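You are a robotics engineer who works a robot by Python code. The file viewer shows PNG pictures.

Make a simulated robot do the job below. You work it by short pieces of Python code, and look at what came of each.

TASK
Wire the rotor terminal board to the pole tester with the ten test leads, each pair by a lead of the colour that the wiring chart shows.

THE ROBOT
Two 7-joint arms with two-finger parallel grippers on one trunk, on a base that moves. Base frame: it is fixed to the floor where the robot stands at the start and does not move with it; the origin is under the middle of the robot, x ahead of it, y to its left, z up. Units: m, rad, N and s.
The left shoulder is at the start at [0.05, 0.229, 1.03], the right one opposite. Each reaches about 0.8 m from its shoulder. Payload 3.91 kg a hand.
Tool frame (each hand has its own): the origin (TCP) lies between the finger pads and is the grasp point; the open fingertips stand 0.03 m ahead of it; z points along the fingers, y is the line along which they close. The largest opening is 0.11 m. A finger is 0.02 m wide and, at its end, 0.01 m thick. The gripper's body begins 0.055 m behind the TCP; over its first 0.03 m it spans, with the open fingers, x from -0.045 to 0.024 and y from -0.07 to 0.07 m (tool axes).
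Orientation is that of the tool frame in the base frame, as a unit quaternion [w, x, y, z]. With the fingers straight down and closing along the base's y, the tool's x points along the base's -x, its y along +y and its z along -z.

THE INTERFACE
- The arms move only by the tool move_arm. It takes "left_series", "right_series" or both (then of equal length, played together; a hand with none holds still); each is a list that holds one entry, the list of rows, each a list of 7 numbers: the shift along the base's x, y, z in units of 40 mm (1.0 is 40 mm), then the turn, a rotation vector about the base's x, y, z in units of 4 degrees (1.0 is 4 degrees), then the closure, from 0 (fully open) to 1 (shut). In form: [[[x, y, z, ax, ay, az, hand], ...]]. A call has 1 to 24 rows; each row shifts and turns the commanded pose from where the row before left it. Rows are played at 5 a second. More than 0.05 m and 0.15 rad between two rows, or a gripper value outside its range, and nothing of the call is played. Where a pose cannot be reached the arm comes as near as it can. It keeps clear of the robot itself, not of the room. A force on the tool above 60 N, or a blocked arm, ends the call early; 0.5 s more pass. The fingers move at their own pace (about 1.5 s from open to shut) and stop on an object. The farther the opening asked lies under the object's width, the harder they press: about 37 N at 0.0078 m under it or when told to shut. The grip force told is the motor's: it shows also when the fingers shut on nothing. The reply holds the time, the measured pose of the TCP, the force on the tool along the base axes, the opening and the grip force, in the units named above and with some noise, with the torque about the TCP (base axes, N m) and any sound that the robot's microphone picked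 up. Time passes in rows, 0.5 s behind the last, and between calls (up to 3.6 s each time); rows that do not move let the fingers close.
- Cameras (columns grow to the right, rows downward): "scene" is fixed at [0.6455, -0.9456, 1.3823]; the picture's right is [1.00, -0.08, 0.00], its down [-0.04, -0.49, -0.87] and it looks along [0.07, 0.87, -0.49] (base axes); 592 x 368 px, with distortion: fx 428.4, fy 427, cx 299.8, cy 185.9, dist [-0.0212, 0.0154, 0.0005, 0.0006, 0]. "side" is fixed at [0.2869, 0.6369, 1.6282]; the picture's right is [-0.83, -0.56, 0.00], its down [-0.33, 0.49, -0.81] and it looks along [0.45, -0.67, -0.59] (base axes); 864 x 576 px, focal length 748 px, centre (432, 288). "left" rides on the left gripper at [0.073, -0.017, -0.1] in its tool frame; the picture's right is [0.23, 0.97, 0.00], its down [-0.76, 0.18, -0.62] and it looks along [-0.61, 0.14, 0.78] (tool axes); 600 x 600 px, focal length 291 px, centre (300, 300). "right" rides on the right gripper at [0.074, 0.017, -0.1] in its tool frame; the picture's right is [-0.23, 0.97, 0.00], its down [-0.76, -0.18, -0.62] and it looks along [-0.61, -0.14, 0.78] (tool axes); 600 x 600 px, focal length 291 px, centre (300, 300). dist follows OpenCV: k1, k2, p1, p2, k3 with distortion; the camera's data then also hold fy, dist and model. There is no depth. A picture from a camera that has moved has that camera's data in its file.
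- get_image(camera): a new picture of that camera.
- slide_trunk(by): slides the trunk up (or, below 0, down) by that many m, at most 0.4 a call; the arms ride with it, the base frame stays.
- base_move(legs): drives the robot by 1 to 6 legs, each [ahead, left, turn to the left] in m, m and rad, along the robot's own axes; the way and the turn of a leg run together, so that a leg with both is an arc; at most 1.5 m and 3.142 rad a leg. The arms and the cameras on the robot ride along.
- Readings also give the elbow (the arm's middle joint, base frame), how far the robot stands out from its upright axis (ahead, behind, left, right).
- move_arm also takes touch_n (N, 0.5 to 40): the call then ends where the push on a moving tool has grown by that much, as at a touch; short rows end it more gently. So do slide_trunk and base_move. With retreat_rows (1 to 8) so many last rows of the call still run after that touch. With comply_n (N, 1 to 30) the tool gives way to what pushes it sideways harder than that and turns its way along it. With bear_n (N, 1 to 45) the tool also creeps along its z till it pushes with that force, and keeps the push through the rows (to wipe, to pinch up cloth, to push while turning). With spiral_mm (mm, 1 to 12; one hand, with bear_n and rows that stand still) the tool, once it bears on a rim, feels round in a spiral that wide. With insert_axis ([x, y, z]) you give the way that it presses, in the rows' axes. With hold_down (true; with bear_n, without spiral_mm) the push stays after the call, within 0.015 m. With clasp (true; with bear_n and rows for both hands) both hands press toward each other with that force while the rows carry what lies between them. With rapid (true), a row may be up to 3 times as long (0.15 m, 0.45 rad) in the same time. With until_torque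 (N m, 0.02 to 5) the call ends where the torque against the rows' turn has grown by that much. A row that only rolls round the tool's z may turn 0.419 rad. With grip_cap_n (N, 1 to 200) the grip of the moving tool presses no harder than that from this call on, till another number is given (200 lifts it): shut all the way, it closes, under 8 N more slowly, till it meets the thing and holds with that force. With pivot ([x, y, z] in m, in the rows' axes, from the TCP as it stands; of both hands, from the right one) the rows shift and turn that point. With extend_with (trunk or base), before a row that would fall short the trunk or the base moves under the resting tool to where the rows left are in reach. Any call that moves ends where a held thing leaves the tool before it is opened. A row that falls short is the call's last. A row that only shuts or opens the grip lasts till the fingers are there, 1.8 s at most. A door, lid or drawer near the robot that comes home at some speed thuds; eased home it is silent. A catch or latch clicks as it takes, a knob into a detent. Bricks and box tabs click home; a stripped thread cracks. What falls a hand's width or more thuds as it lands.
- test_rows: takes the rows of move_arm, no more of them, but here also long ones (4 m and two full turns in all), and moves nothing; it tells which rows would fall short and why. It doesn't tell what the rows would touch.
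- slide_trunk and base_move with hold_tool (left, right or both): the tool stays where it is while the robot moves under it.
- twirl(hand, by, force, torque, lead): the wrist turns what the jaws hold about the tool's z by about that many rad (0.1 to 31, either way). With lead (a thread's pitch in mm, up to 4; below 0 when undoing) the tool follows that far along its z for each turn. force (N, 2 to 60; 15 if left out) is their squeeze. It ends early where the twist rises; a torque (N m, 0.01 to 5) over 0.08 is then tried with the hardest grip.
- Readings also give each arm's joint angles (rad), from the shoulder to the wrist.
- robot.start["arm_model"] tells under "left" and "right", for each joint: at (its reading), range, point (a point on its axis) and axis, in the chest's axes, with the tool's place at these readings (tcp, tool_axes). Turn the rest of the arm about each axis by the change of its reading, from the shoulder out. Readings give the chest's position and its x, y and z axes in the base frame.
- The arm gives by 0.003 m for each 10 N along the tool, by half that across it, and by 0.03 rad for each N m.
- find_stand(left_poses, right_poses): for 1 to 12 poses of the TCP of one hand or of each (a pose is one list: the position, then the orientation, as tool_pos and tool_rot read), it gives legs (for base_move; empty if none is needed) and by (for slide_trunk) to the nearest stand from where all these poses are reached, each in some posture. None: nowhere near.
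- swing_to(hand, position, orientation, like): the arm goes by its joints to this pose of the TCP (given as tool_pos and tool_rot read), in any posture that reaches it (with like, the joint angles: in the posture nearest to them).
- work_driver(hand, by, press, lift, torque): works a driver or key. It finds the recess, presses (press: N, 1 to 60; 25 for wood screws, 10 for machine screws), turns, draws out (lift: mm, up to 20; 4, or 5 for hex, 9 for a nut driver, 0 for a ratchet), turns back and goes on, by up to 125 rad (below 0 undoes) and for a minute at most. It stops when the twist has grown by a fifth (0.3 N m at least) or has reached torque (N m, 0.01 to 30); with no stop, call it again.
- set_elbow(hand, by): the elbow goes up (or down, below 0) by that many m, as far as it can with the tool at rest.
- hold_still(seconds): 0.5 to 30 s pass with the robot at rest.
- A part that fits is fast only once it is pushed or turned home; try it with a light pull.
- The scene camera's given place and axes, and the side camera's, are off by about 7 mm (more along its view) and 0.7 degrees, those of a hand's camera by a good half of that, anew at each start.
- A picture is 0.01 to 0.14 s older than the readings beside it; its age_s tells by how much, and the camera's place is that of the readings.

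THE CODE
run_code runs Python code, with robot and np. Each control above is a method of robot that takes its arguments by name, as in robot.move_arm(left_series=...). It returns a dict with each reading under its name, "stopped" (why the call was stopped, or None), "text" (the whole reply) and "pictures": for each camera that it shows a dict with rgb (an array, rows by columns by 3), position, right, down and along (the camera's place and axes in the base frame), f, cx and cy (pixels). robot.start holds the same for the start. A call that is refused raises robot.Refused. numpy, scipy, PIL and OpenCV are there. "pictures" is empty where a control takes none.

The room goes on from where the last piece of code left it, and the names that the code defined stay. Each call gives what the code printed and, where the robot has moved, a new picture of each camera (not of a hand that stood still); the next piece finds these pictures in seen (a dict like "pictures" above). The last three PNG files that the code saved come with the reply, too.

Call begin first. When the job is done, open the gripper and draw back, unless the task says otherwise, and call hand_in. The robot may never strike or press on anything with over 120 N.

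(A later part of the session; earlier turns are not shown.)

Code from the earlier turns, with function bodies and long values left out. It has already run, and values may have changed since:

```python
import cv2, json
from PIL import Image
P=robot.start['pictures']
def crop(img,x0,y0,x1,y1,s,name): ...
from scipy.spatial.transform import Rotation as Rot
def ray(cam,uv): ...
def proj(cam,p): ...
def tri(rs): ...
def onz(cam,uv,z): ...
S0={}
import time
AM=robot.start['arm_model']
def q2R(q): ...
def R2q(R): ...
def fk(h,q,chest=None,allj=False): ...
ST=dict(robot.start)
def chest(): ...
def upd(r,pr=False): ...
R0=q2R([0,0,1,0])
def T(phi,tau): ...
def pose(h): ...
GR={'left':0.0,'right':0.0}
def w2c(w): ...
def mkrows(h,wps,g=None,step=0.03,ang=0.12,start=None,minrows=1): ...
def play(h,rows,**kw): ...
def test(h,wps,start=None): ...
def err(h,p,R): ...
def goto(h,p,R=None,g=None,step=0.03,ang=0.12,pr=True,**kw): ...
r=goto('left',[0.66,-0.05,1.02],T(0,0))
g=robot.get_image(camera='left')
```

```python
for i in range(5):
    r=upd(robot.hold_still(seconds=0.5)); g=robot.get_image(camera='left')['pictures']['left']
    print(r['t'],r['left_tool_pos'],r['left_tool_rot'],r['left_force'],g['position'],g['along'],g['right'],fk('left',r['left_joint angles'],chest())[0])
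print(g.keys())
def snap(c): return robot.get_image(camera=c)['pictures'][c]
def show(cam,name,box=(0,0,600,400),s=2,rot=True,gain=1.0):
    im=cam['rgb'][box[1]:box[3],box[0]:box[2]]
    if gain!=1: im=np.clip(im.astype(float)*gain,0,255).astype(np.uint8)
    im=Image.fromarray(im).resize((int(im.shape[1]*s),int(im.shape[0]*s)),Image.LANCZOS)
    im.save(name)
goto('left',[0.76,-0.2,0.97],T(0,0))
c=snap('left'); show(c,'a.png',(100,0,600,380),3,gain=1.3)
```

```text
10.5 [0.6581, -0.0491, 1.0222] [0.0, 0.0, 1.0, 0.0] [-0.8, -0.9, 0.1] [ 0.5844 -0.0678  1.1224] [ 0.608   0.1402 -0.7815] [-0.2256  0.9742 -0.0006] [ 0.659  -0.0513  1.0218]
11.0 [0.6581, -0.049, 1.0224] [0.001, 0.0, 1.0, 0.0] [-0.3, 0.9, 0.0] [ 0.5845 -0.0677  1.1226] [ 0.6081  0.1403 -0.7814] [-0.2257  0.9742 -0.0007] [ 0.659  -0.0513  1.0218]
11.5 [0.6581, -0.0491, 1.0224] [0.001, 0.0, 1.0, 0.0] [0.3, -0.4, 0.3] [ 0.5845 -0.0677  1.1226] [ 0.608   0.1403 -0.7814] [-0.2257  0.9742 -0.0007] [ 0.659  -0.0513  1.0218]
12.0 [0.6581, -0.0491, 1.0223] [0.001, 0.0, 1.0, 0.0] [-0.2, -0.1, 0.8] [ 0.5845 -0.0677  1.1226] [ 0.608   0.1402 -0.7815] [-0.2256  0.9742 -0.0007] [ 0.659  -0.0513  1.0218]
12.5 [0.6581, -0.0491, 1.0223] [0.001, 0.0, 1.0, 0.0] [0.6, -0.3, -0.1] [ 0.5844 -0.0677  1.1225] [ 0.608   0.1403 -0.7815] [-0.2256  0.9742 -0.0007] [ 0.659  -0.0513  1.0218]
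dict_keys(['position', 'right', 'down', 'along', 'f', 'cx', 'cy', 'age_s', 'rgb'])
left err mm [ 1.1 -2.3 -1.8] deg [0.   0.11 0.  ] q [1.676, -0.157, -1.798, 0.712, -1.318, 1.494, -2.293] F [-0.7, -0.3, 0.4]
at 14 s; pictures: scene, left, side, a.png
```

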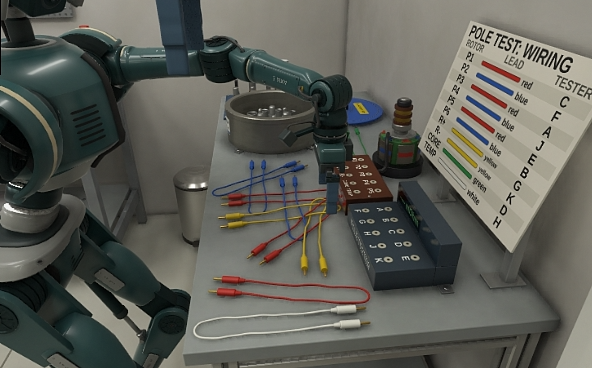

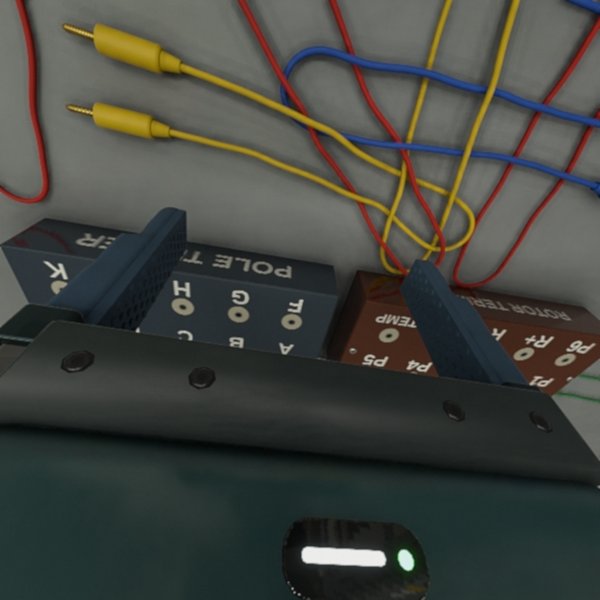

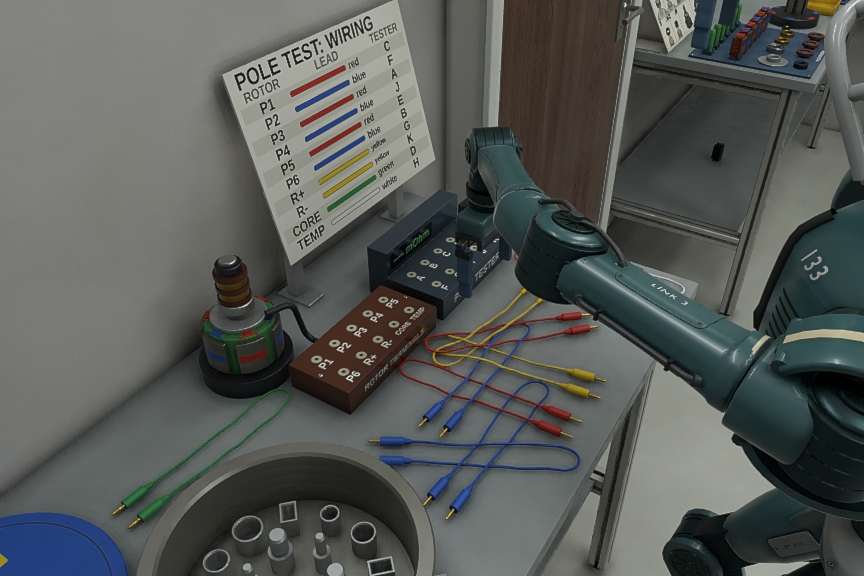

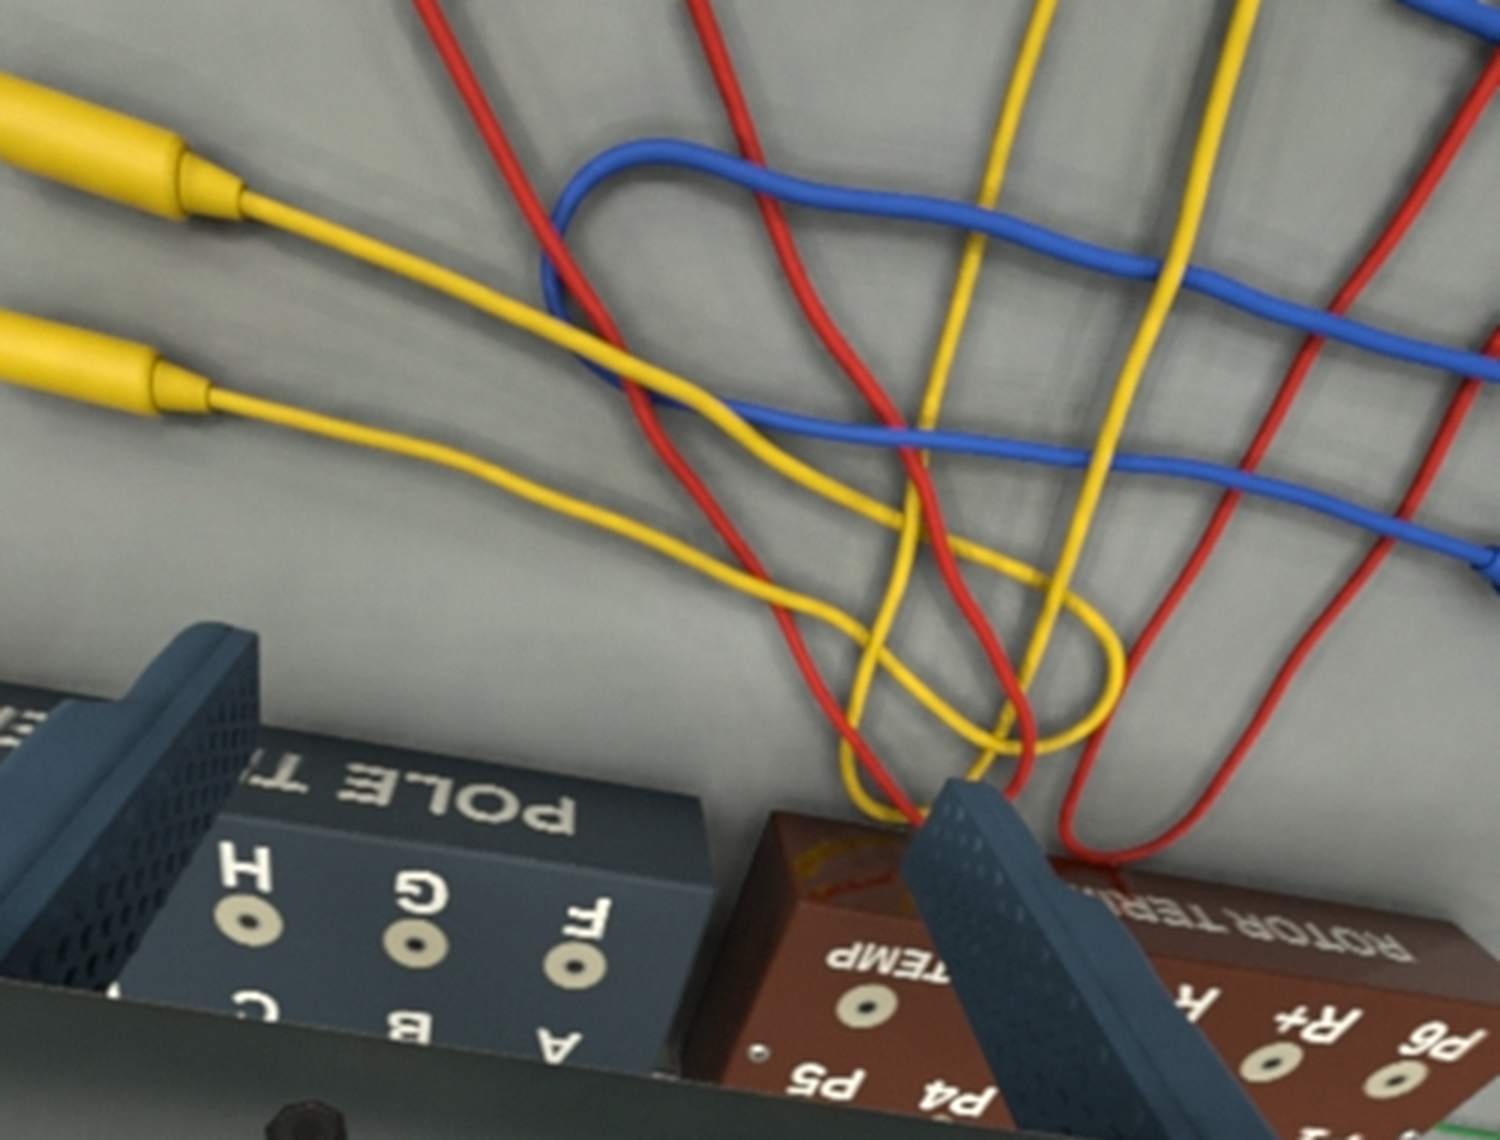

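```python
def t2(a,b): 
    p,e=tri([ray(P['side'],a),ray(P['scene'],b)]); return p,round(e,4)
print('rotor top',t2((228,261),(404,100)))
print('chart bl',t2((290,264),(419,148)),'br',t2((436,160),(511,253)),'tl',t2((223,73),(471,21)))
print('disp',t2((368,247),(416,181)),t2((457,194),(441,245)),t2((387,258),(399,182)),t2((441,190),(461,243)))
print('green',t2((112,515),(357,126)),t2((128,528),(346,127)),t2((287,390),(366,158)))
print('pot rim', [onz(P['scene'],uv,0.955) for uv in [(225,105),(319,105),(272,120),(272,91)]], [onz(P['side'],uv,0.955) for uv in [(290,443),(435,555),(140,570)]])
def ik(h,p,R,q0,ch=None,w=0.02,margin=0.03):
    ch=ch or chest(); rg=np.array(AM[h]['range']); lo=rg[:,0]+margin; hi=rg[:,1]-margin
    q=np.clip(np.array(q0,float),lo,hi)
    for it in range(80):
        pp,RR,pts,axs=fk(h,q,ch,True)
        e=np.r_[p-pp,0.2*Rot.from_matrix(R@RR.T).as_rotvec()]
        if np.linalg.norm(e)<2e-4: break
        J=np.r_[np.cross(axs,pp-pts).T,0.2*axs.T]
        free=np.ones(7,bool)
        for k in range(4):
            Jf=J*free; dq=Jf.T@np.linalg.solve(Jf@Jf.T+w*w*np.eye(6),e)
            bad=((q<=lo+1e-6)&(dq<0))|((q>=hi-1e-6)&(dq>0))
            if not bad.any(): break
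            free&=~bad
        m=np.abs(dq).max()
        if m>0.3: dq*=0.3/m
        q=np.clip(q+dq,lo,hi)
    return q,np.linalg.norm(e)
def sols(h,p,R,n=30,ch=None,seed=0):
    rs=np.random.RandomState(seed); rg=np.array(AM[h]['range']); out=[]
    for i in range(n):
        q0=rg[:,0]+rs.rand(7)*(rg[:,1]-rg[:,0])
        q,e=ik(h,np.array(p,float),R,q0,ch)
        if e<1e-3:
            m=np.minimum(q-rg[:,0],rg[:,1]-q).min(); out.append((m,q,fk(h,q,ch or chest(),True)[2][3]))
    out.sort(key=lambda x:-x[0]); return out
t0=time.time()
for nm,h,p,R in [('insA','right',[0.88,-0.2,0.93],T(0,45)),('insE','right',[0.88,-0.36,0.93],T(0,45)),('insP1','left',[0.87,0.05,0.93],T(0,45)),('pickred','right',[0.57,-0.39,0.88],T(0,-45)),('pickred','left',[0.57,-0.06,0.88],T(0,-45))]:
    s=sols(h,p,R,15); print(nm,h,len(s))
    for x in s[:3]: print('  ',round(x[0],2),x[1].round(2),x[2].round(2))
print(time.time()-t0)
```

```text
rotor top (array([0.9982, 0.0881, 1.0443]), np.float64(0.0025))
chart bl (array([ 1.0081, -0.0348,  0.9651]), np.float64(0.0032)) br (array([ 1.014 , -0.4498,  0.9717]), np.float64(0.0015)) tl (array([ 1.0826, -0.0288,  1.254 ]), np.float64(0.0052))
disp (array([ 0.9591, -0.1653,  0.9462]), np.float64(0.001)) (array([ 0.9283, -0.3929,  0.9499]), np.float64(0.0021)) (array([ 0.9207, -0.1633,  0.9423]), np.float64(0.0019)) (array([ 0.963 , -0.3905,  0.9494]), np.float64(0.0011))
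green (array([0.9425, 0.3806, 0.8571]), np.float64(0.0043)) (array([0.9077, 0.3817, 0.8561]), np.float64(0.0016)) (array([0.909 , 0.1042, 0.8694]), np.float64(0.007))
pot rim [array([0.5187, 0.3499, 0.955 ]), array([0.8092, 0.3254, 0.955 ]), array([0.6608, 0.205 , 0.955 ]), array([0.6677, 0.4863, 0.955 ])] [array([0.7661, 0.2305, 0.955 ]), array([0.5396, 0.2591, 0.955 ]), array([0.7752, 0.4397, 0.955 ])]
insA right 11
   0.45 [ 1.    0.05 -0.8   1.13  0.2  -1.25  0.72] [ 0.52 -0.38  0.99]
   0.37 [ 1.33  0.21 -1.45  1.13 -2.49  1.09 -2.05] [ 0.55 -0.42  1.08]
   0.04 [ 0.81 -0.36 -0.08  1.13 -0.38 -1.21  0.23] [ 0.47 -0.27  0.96]
insE right 9
   0.92 [ 1.1   0.54 -1.05  1.32  0.61 -1.09  0.73] [ 0.5  -0.52  1.03]
   0.49 [ 0.77  0.09 -0.19  1.32  0.09 -1.29  0.16] [ 0.48 -0.4   0.94]
   0.12 [ 0.79 -0.28  0.32  1.32 -0.28 -1.25 -0.24] [ 0.47 -0.3   0.95]
insP1 left 9
   0.89 [ 1.08  0.55 -1.04  1.38  0.59 -1.12  0.77] [0.49 0.22 1.03]
   0.51 [ 0.74  0.11 -0.23  1.38  0.1  -1.31  0.21] [0.47 0.11 0.94]
   0.1 [ 0.76 -0.3   0.3   1.38 -0.29 -1.27 -0.23] [ 0.47 -0.01  0.95]
pickred right 6
   0.31 [ 1.61  0.68 -2.07  1.48 -0.97  1.7  -2.47] [ 0.5  -0.56  1.15]
   0.23 [ 1.51  0.72 -1.91  1.48 -1.06  1.78 -2.42] [ 0.49 -0.57  1.13]
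   0.08 [ 1.29  0.75 -1.59  1.48  1.93 -1.93  0.8 ] [ 0.48 -0.58  1.08]
pickred left 7
   0.42 [ 1.65  0.29 -2.15  1.38 -0.73  1.54 -2.32] [0.55 0.15 1.16]
   0.16 [ 1.28  0.4  -1.56  1.38 -1.15  1.84 -2.1 ] [0.53 0.18 1.06]
   0.09 [ 1.19  0.39 -1.43  1.38 -1.24  1.92 -2.07] [0.52 0.18 1.04]
3.918581247329712
at 14 s; pictures: none, as the robot has not moved
```

```python
VIEWS=[]
def view(h,store=True):
    upd(robot.hold_still(seconds=0.5)); c=snap(h); c['hand']=h
    # tool pose from camera pose + nominal mount
    c['tp'],c['tR']=pose(h)
    if store: VIEWS.append(c)
    return c
L=[([0.80,-0.12,1.03],T(0,20)),([0.83,-0.05,1.0],T(0,35)),([0.84,-0.03,0.99],T(-30,25)),([0.80,-0.02,1.0],T(20,15)),([0.82,-0.03,1.04],T(0,0)),([0.84,-0.08,1.0],T(-25,45)),([0.82,-0.2,1.02],T(-30,35))]
print(test('left',L))
for p,R in L:
    r=goto('left',p,R,ang=0.1); view('left')
ims=[v['rgb'][:400] for v in VIEWS]
while len(ims)%3: ims.append(np.zeros_like(ims[0]))
Image.fromarray(np.vstack([np.hstack(ims[i:i+3]) for i in range(0,len(ims),3)])).save('a.png')
```

```text
every row is in reach
left err mm [ 1.3  4.8 -0.7] deg [-0.23  0.08 -0.04] q [1.864, 0.176, -1.873, 1.178, -1.497, 1.26, -2.142] F [-1.0, 0.5, -0.7]
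left err mm [ 1.1 -2.7 -0.4] deg [ 0.14 -0.38 -0.07] q [1.859, 0.363, -1.997, 1.408, -1.834, 1.007, -1.95] F [-0.2, 0.1, -0.1]
left err mm [-1.8 -0.8  1.3] deg [ 0.15  0.08 -0.02] q [1.751, 0.44, -1.847, 1.203, -1.447, 1.026, -2.906] F [0.9, -0.3, 0.2]
left err mm [-2.3  3.2 -0.1] deg [-0.27 -0.22 -0.05] q [1.869, 0.351, -1.976, 1.25, -1.456, 1.285, -1.923] F [-0.1, 0.7, -0.2]
left err mm [ 1.  -3.1 -0.8] deg [0.   0.11 0.  ] q [1.794, 0.122, -1.845, 0.658, -1.241, 1.602, -2.628] F [0.2, -0.3, -0.5]
left err mm [-0.5  1.9 -0.7] deg [-0.11  0.09 -0.06] q [1.791, 0.464, -1.957, 1.459, -1.897, 0.67, -2.323] F [-0.5, -0.1, 0.0]
left err mm [ 0.7 -1.3  2.1] deg [-0.07  0.06 -0.17] q [1.791, 0.115, -1.847, 1.169, -1.613, 0.908, -2.522] F [0.1, 0.7, -0.5]
at 29 s; pictures: scene, left, side, a.png
```

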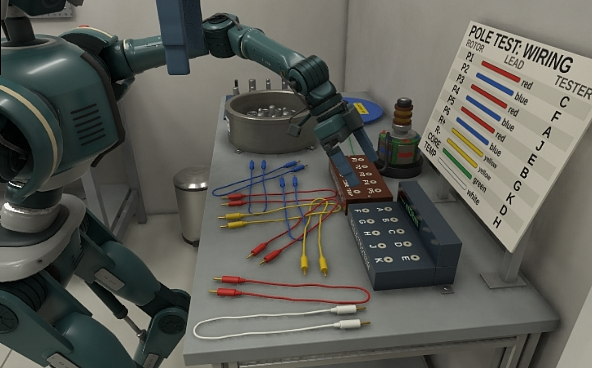

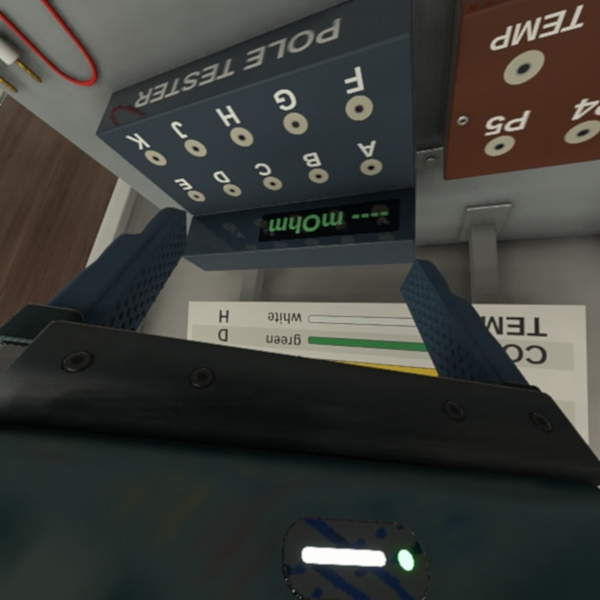

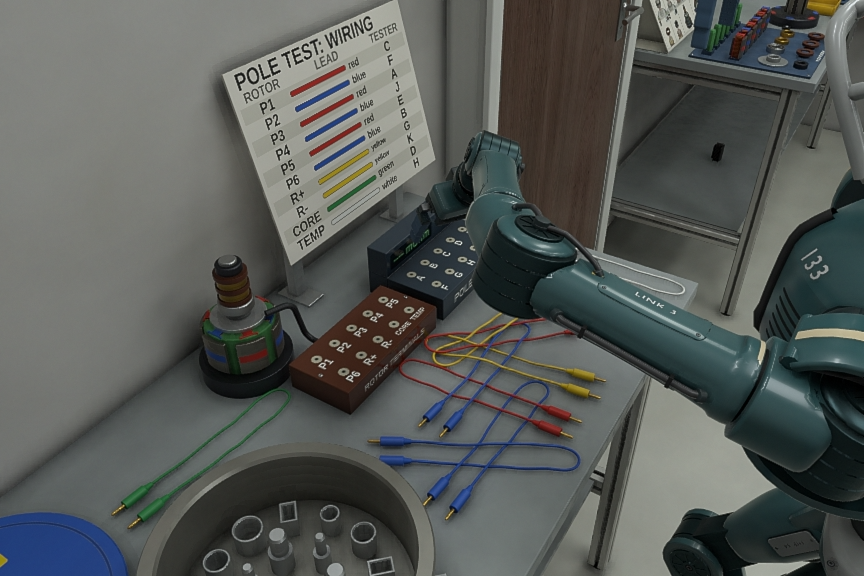

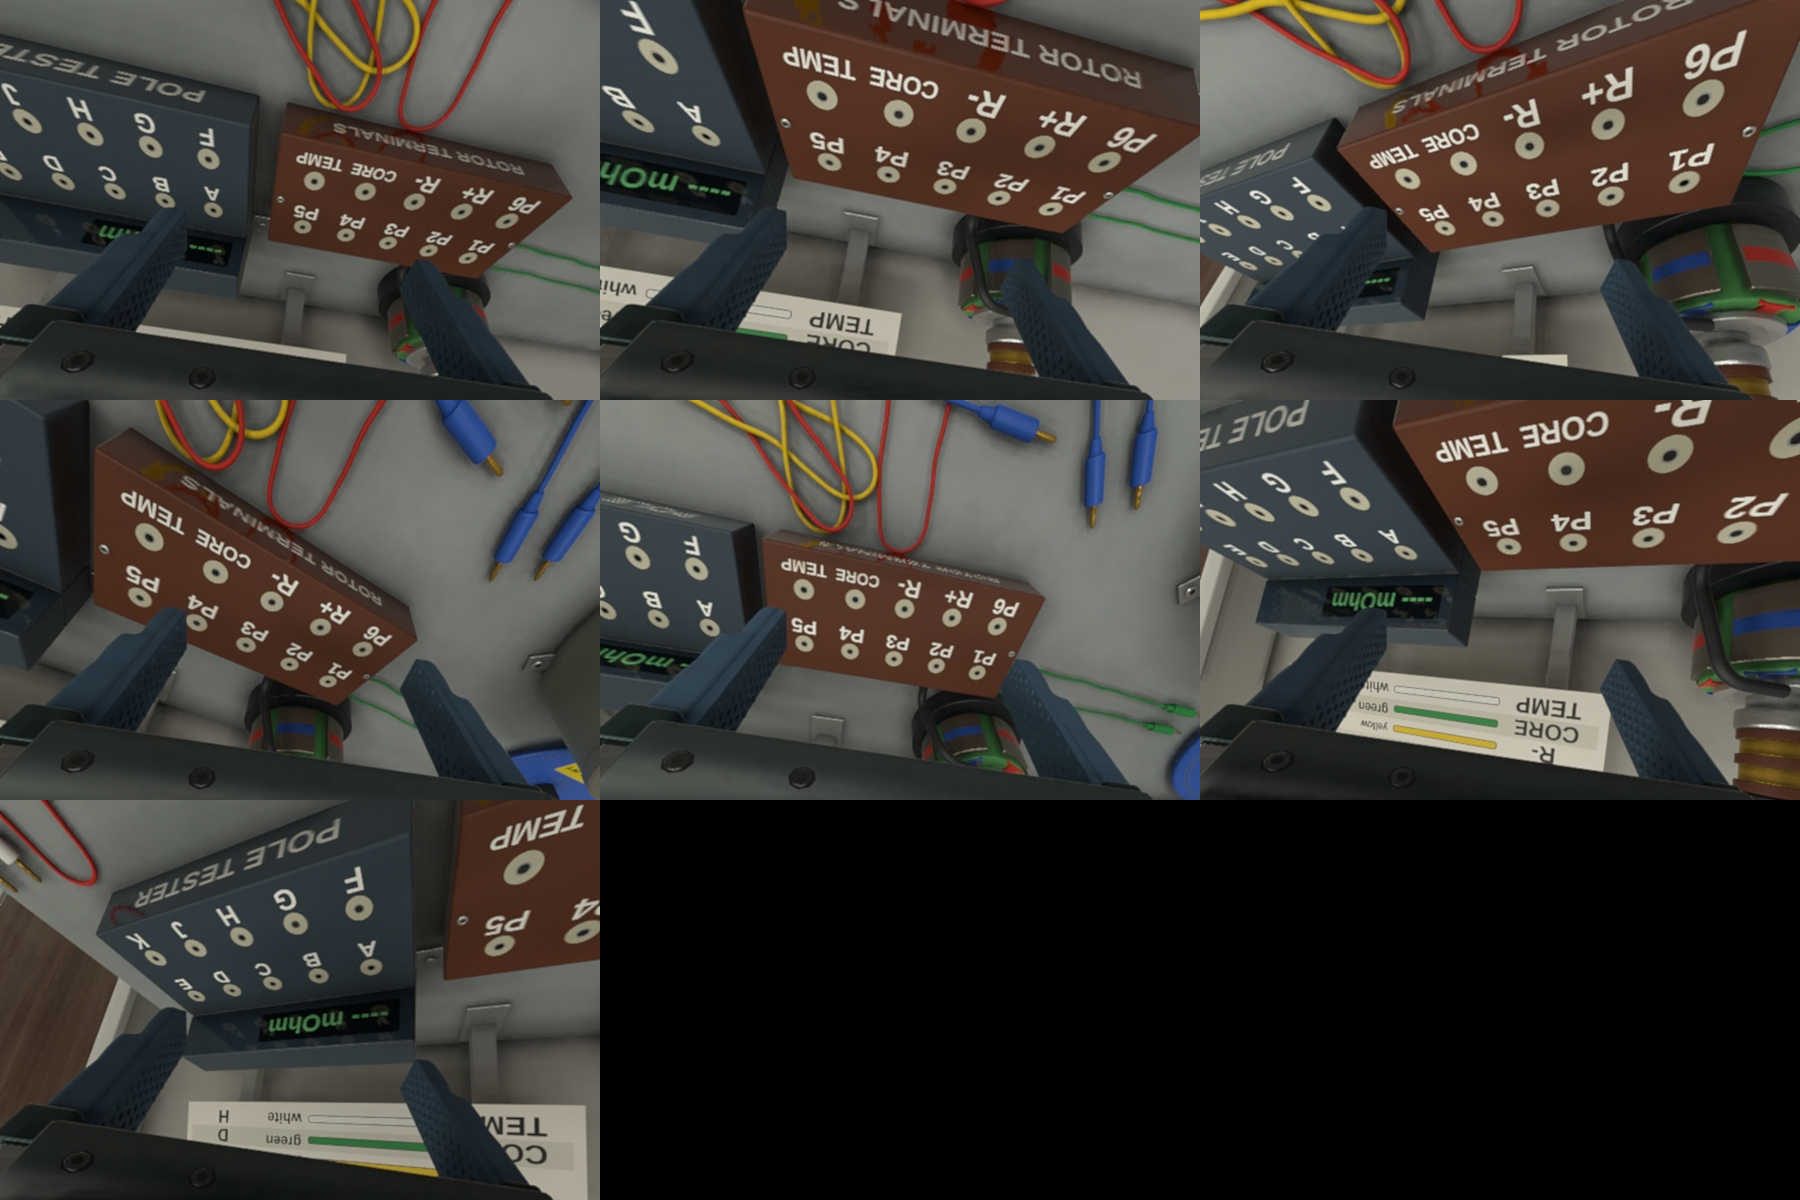

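```python
goto('left',[0.70,-0.05,1.12],T(0,10)); goto('left',[0.62,0.15,1.17],T(0,0))
L=[([0.70,-0.35,1.12],T(0,10)),([0.80,-0.22,1.03],T(0,20)),([0.83,-0.28,1.0],T(0,35)),([0.83,-0.30,1.0],T(30,25)),([0.80,-0.30,1.0],T(-15,15)),([0.82,-0.28,1.04],T(0,0)),([0.84,-0.24,1.0],T(25,45)),([0.82,-0.1,1.02],T(30,35)),([0.80,-0.13,1.0],T(45,10))]
print(test('right',L))
n0=len(VIEWS)
for p,R in L:
    r=goto('right',p,R,ang=0.1); view('right')
def mosaic(ims,name='a.png',k=3):
    ims=list(ims)
    while len(ims)%k: ims.append(np.zeros_like(ims[0]))
    Image.fromarray(np.vstack([np.hstack(ims[i:i+k]) for i in range(0,len(ims),k)])).save(name)
mosaic([v['rgb'][:400] for v in VIEWS[n0:]])
```

```text
left err mm [-1.8  0.9 -0.2] deg [0.23 0.24 0.02] q [2.124, 0.456, -1.841, 1.543, -1.229, 1.492, -2.112] F [-0.8, -0.1, 0.0]
left err mm [ 1.8 -0.6 -0.4] deg [-0.23 -0.46 -0.23] q [2.29, 0.983, -1.848, 1.695, -1.143, 1.84, -2.426] F [0.0, 0.2, -0.3]
right hand would fall short: row 2, 3, 4, 5, 6, 7, 8, 9 (row 2: joint 1, 2 at its end (1 is at the shoulder); short by 0.123 m and 0.105 rad; another posture of the arm reaches the last pose; with extend_with the robot looks for a place from which the rows are in reach)
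right err mm [ 0.  -1.5  1. ] deg [-0.08 -0.21 -0.35] q [-0.775, 2.527, 0.935, 1.614, -1.073, 1.335, -2.36] F [0.2, -0.1, -0.4]
right err mm [-64.5 -85.5  59.2] deg [0.11 6.56 0.02] q [-1.154, 2.562, 1.361, 1.531, -1.412, 1.466, -2.215] F [0.4, -0.5, -0.5]
right err mm [-87.8 -24.7  82. ] deg [ 0.19 20.05  0.18] q [-1.159, 2.562, 1.347, 1.538, -1.44, 1.435, -2.208] F [-0.3, -0.2, 0.4]
right err mm [-75.7  -5.2  69.2] deg [ -1.92   7.9  -24.97] q [-1.157, 2.562, 1.292, 1.522, -1.435, 1.335, -2.313] F [-0.2, -0.9, 0.5]
right err mm [-45.2  -4.7  66.9] deg [ 0.33 -1.88 19.47] q [-1.161, 2.562, 1.288, 1.524, -1.438, 1.332, -2.302] F [-0.7, -0.1, 0.1]
right err mm [-65.2 -24.6  27.1] deg [  1.15 -16.8    4.49] q [-1.161, 2.562, 1.288, 1.524, -1.438, 1.332, -2.302] F [1.0, -0.3, -0.1]
right err mm [-79.1 -61.5  61.6] deg [ -5.78  25.41 -18.5 ] q [-1.157, 2.562, 1.26, 1.532, -1.452, 1.267, -2.316] F [-0.3, 0.0, -0.4]
right err mm [ -58.4 -201.3   41.1] deg [ -3.39  15.35 -23.2 ] q [-1.159, 2.559, 1.262, 1.539, -1.456, 1.257, -2.316] F [-0.4, 0.3, -0.5]
right err mm [ -40.1 -169.7   60.6] deg [  5.59  -8.01 -38.15] q [-1.159, 2.559, 1.262, 1.543, -1.456, 1.253, -2.32] F [-0.8, 0.1, 0.3]
at 45 s; pictures: scene, right, left, side, a.png
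```

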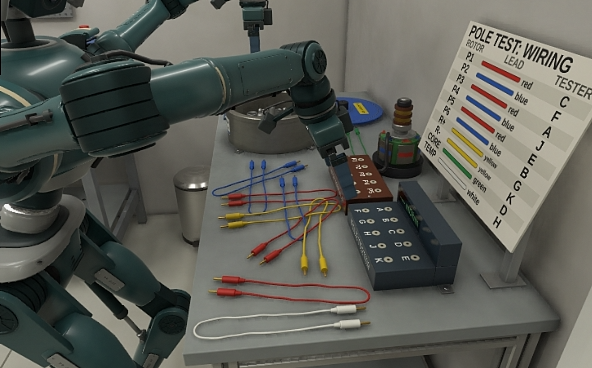

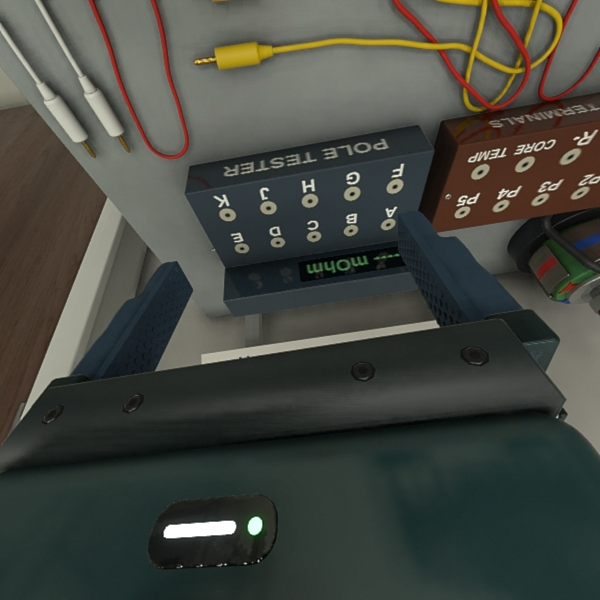

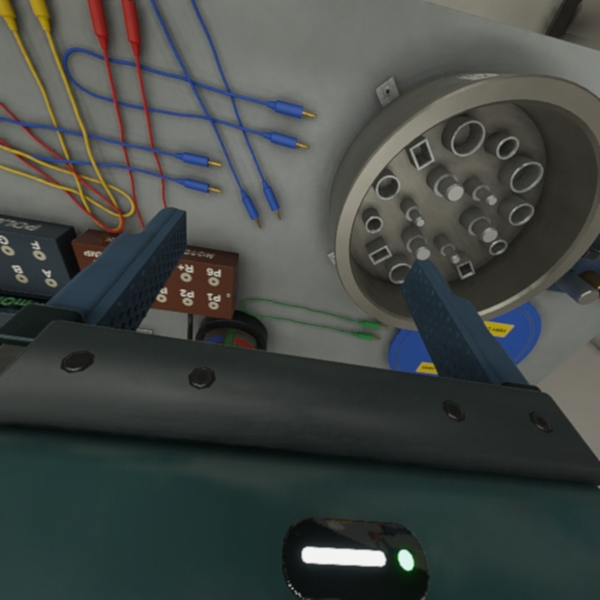

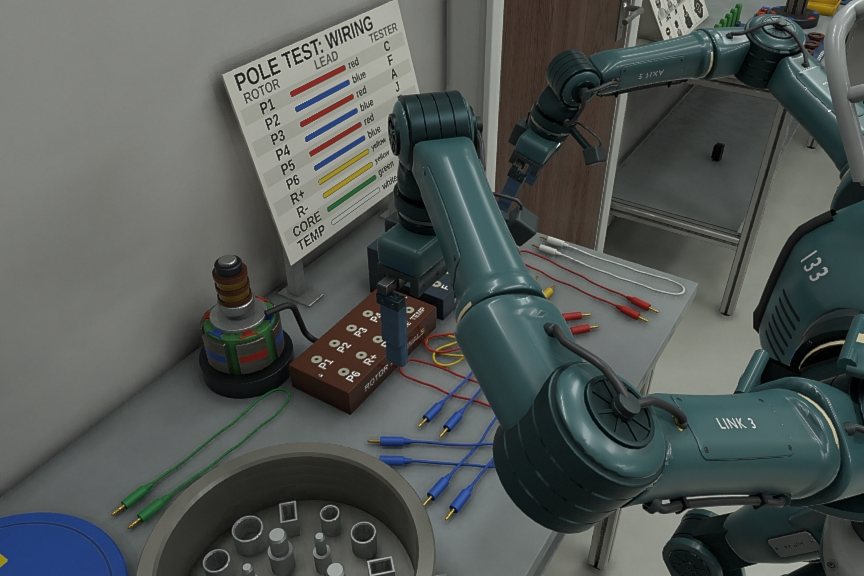

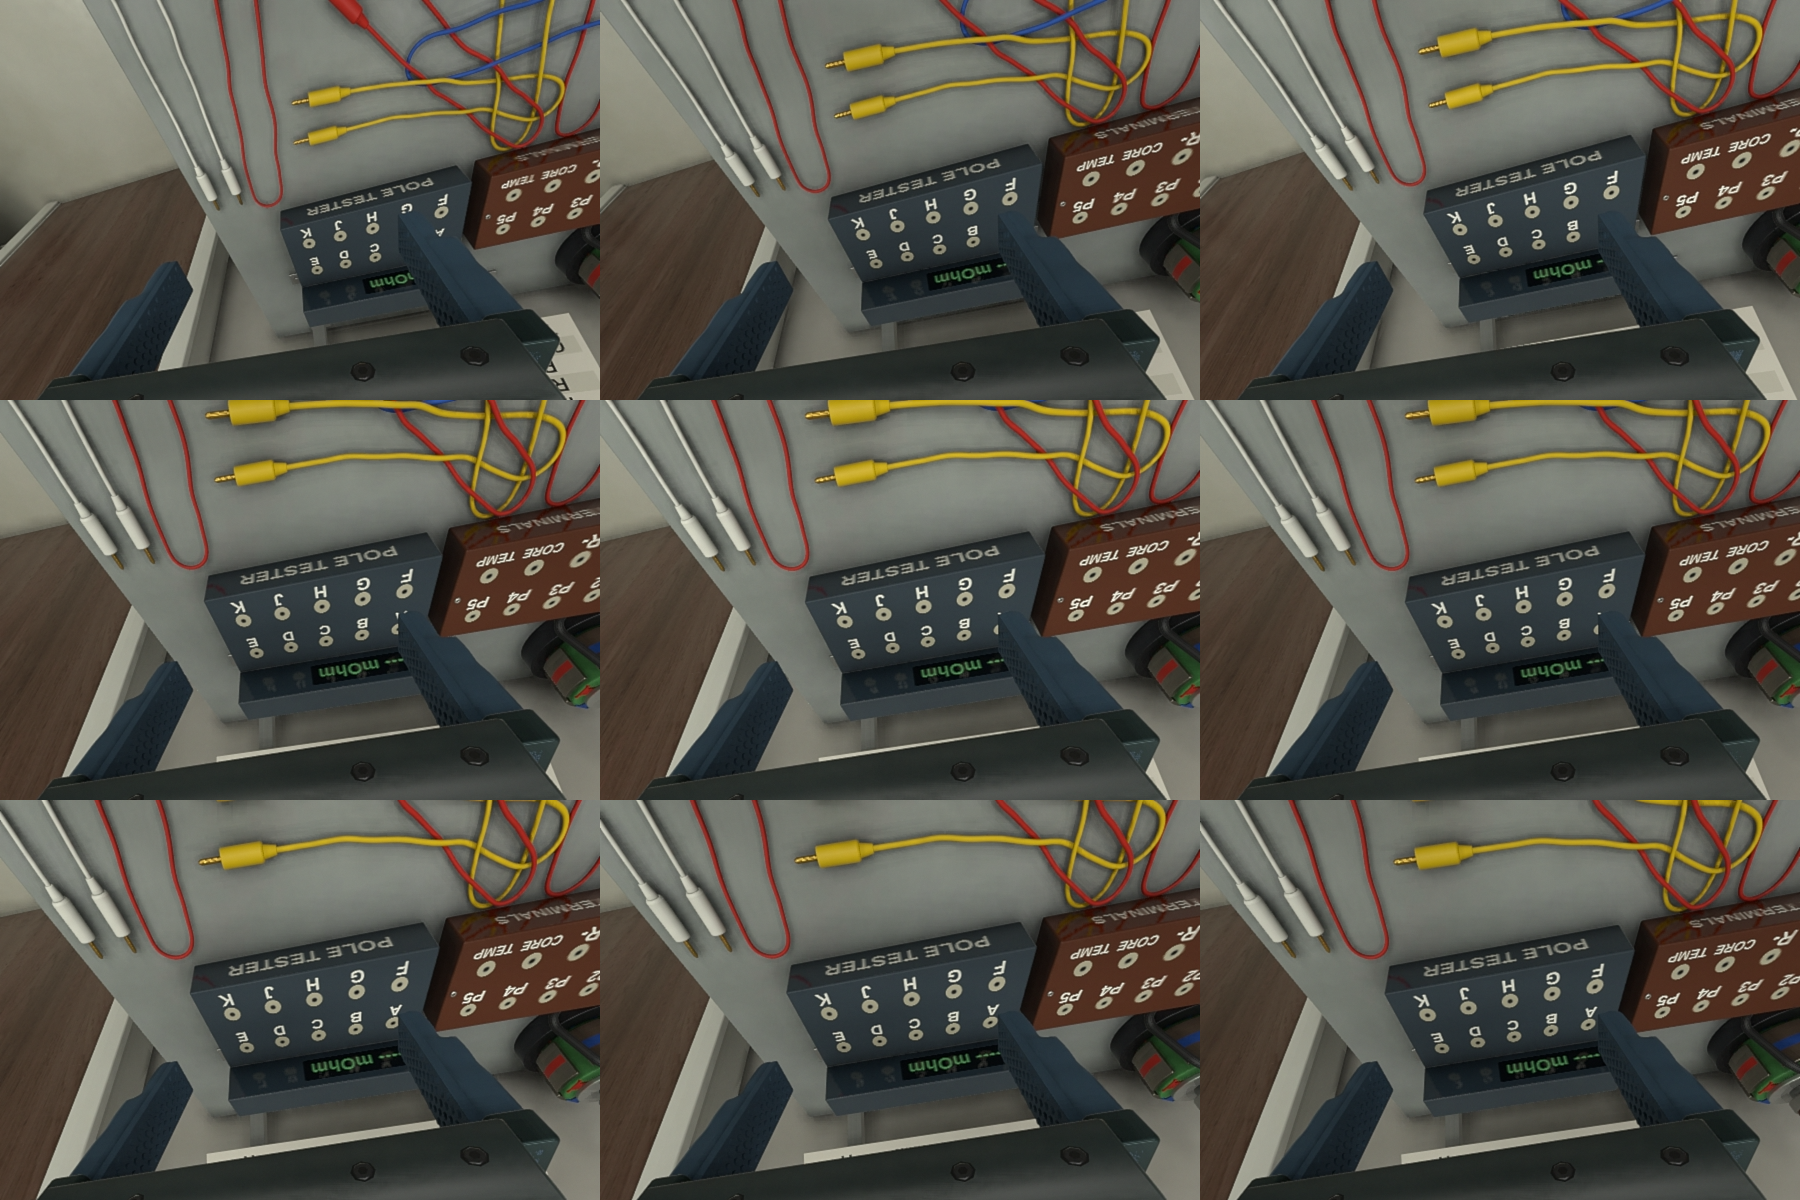

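```python
class Halt(Exception): pass
def goto(h,p,R=None,g=None,step=0.03,ang=0.12,pr=True,chk=True,**kw):
    R=pose(h)[1] if R is None else R; p=np.array(p,float)
    if chk:
        t=test(h,[(p,R)])
        if 'every row is in reach' not in t: raise Halt(t)
    r=play(h,mkrows(h,[(p,R)],g,step,ang),**kw)
    e=err(h,p,R)
    if pr: print(h,'err mm',(e[0]*1000).round(1),'deg',e[1].round(2),'q',ST[h+'_joint angles'],'F',ST[h+'_force'])
    if r['stopped'] and 'touch_n' not in kw: raise Halt(r['stopped'])
    return r
def swing(h,p,R,like=None):
    kw={} if like is None else {'like':[float(x) for x in like]}
    r=upd(robot.swing_to(hand=h,position=[float(x) for x in p],orientation=R2q(R),**kw))
    e=err(h,np.array(p),R);print('swing',h,'err mm',(e[0]*1000).round(1),'deg',e[1].round(2),'q',ST[h+'_joint angles'])
    return r
goto('right',[0.62,-0.45,1.22],T(0,10))
q,e=ik('right',np.array([0.64,-0.42,1.2]),T(0,10),[2.1,0.6,-1.85,1.5,-1.2,1.5,-2.2]);print(q,e)
swing('right',[0.64,-0.42,1.2],T(0,10),q)
```

```text
right err mm [ 2.   0.8 -0.1] deg [ 0.22 -0.33  0.13] q [-0.682, 2.164, 1.248, 1.7, -1.15, 1.792, -2.436] F [0.4, 0.6, 0.4]
[ 2.3414  0.9093 -1.8239  1.6989 -1.1851  1.7471 -2.3656] 2.8928677073307537e-05
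swing right err mm [-0.6 -1.6 -0.2] deg [0.   0.02 0.  ] q [2.332, 0.913, -1.81, 1.695, -1.19, 1.756, -2.368]
at 54 s; pictures: scene, right, side
```

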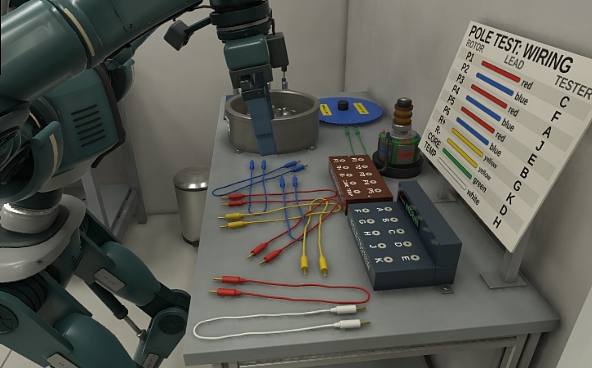

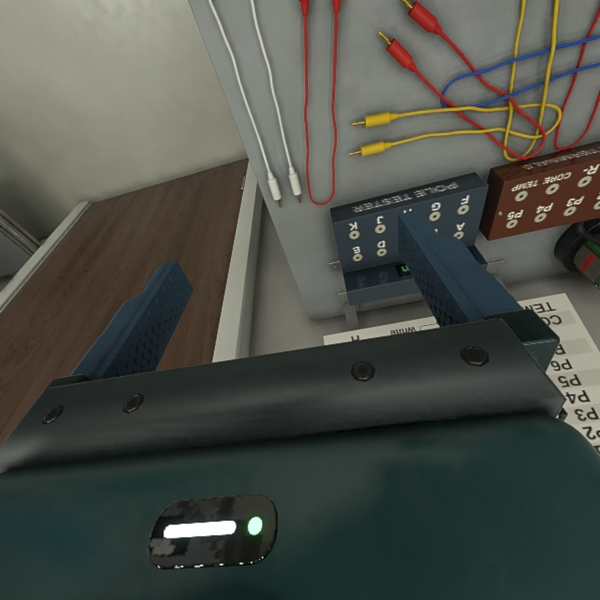

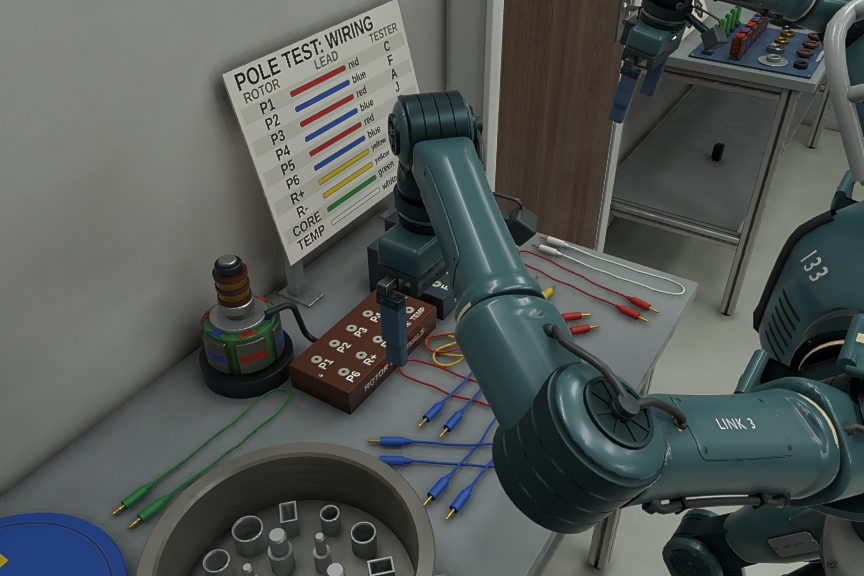

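```python
del VIEWS[n0+1:n0+3]; del VIEWS[n0+2:]
n1=len(VIEWS)
for p,R in L[1:]:
    try:
        goto('right',p,R,ang=0.1); view('right')
    except Halt as e: print('skip',e)
goto('right',[0.7,-0.35,1.1],T(0,0))
mosaic([v['rgb'][:400] for v in VIEWS[n1:]])
def detect_rings(c):
    im=c['rgb'].astype(np.float32); g=im.min(2)
    out=[]
    big=cv2.resize(g,None,fx=4,fy=4,interpolation=cv2.INTER_CUBIC)
    m=(big>95).astype(np.uint8)
    cs,hi=cv2.findContours(m,cv2.RETR_CCOMP,cv2.CHAIN_APPROX_NONE)
    for i,cn in enumerate(cs):
        if hi[0][i][3]!=-1 or hi[0][i][2]==-1 or len(cn)<60: continue
        el=cv2.fitEllipse(cn); a=cv2.contourArea(cn); ae=np.pi*el[1][0]*el[1][1]/4
        if abs(a/ae-1)>0.015 or max(el[1])>260: continue
        ho=cs[hi[0][i][2]]
        if len(ho)<6: continue
        M=cv2.moments(ho)
        if M['m00']==0: continue
        hc=np.array([M['m10'],M['m01']])/M['m00']
        if np.linalg.norm(hc-el[0])>0.12*min(el[1]): continue
        out.append(dict(c=(np.array(el[0])+.5)/4-.5,h=(hc+.5)/4-.5,ax=np.array(el[1])/4,pts=(cn[:,0,:]+.5)/4-.5,hp=(ho[:,0,:]+.5)/4-.5))
    return out
NAMES=['P1','P2','P3','P4','P5','P6','Rp','Rm','CORE','TEMP','A','B','C','D','E','F','G','H','J','K']
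for v in VIEWS:
    v['rings']=detect_rings(v)
    s=[]
    for rg in v['rings']:
        p=onz(v,rg['c'],0.897); k=min(NAMES,key=lambda n:np.linalg.norm(S0[n][:2]-p[:2])); rg['name']=k; rg['d']=(p-S0[k])[:2]
    print(v['hand'],len(v['rings']),np.mean([r['d'] for r in v['rings']],0),np.std([r['d'] for r in v['rings']],0))
```

```text
right err mm [2.  2.2 0.9] deg [-0.17  0.19  0.32] q [1.89, 0.262, -1.904, 1.243, -1.484, 1.243, -2.18] F [0.3, -0.5, -0.1]
right err mm [ 0.6 -1.7 -0.3] deg [ 0.43 -0.02 -0.22] q [1.887, 0.442, -2.037, 1.443, -1.805, 0.962, -1.997] F [0.1, -0.3, 0.0]
right err mm [-0.8  1.   1.5] deg [ 0.08 -0.34  0.04] q [1.798, 0.524, -1.883, 1.276, -1.414, 1.009, -2.93] F [-0.3, 0.0, 0.5]
right err mm [-0.1  1.2  0.3] deg [ 0.16 -0.1  -0.4 ] q [1.892, 0.389, -2.011, 1.276, -1.428, 1.244, -2.03] F [0.4, 0.5, -0.9]
right err mm [-2.3  0.3  0.9] deg [0.   0.23 0.  ] q [1.819, 0.162, -1.887, 0.714, -1.204, 1.583, -2.628] F [0.3, -0.2, 0.4]
right err mm [ 2.4  1.2 -1.3] deg [-0.01 -0.09  0.13] q [1.826, 0.49, -2.004, 1.464, -1.85, 0.632, -2.36] F [0.2, 0.2, 0.4]
right err mm [-1.  -0.9 -0.4] deg [-0.17  0.11  0.11] q [1.819, 0.11, -1.894, 1.183, -1.576, 0.881, -2.512] F [0.1, 0.0, 0.4]
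skip right hand would fall short: row 4 (row 4: joint 7 at its end (1 is at the shoulder); short by 0.007 m and 0.087 rad; another posture of the arm reaches the last pose; with extend_with the robot looks for a place from which the rows are in reach)
right err mm [0.1 2.  1.8] deg [-0.23 -0.11 -0.34] q [2.114, 0.628, -1.932, 1.489, -1.145, 1.588, -2.353] F [0.5, 0.0, -0.2]
left 21 [-0.0068  0.0059] [0.0095 0.0046]
left 16 [-0.0117  0.0074] [0.0148 0.0042]
left 19 [-0.0092  0.01  ] [0.0128 0.0067]
left 11 [-0.0053  0.0058] [0.0049 0.0014]
left 14 [-0.0011  0.0075] [0.0012 0.0009]
left 17 [-0.0104  0.0116] [0.0106 0.002 ]
left 14 [-0.0078  0.0086] [0.0108 0.0059]
right 13 [-0.0039 -0.    ] [0.0121 0.0015]
right 16 [-0.0043 -0.0007] [0.0108 0.0019]
right 18 [-0.0051  0.0021] [0.0103 0.0036]
right 12 [-0.0054 -0.0008] [0.0121 0.0023]
right 16 [-0.0009 -0.0019] [0.0101 0.0018]
right 11 [-0.0058 -0.0007] [0.0146 0.0076]
right 15 [ 0.0006 -0.0018] [0.0076 0.0058]
right 15 [-0.0016 -0.0033] [0.0007 0.0034]
right 17 [-0.0062 -0.0003] [0.0147 0.0076]
at 72 s; pictures: scene, right, side, a.png
```

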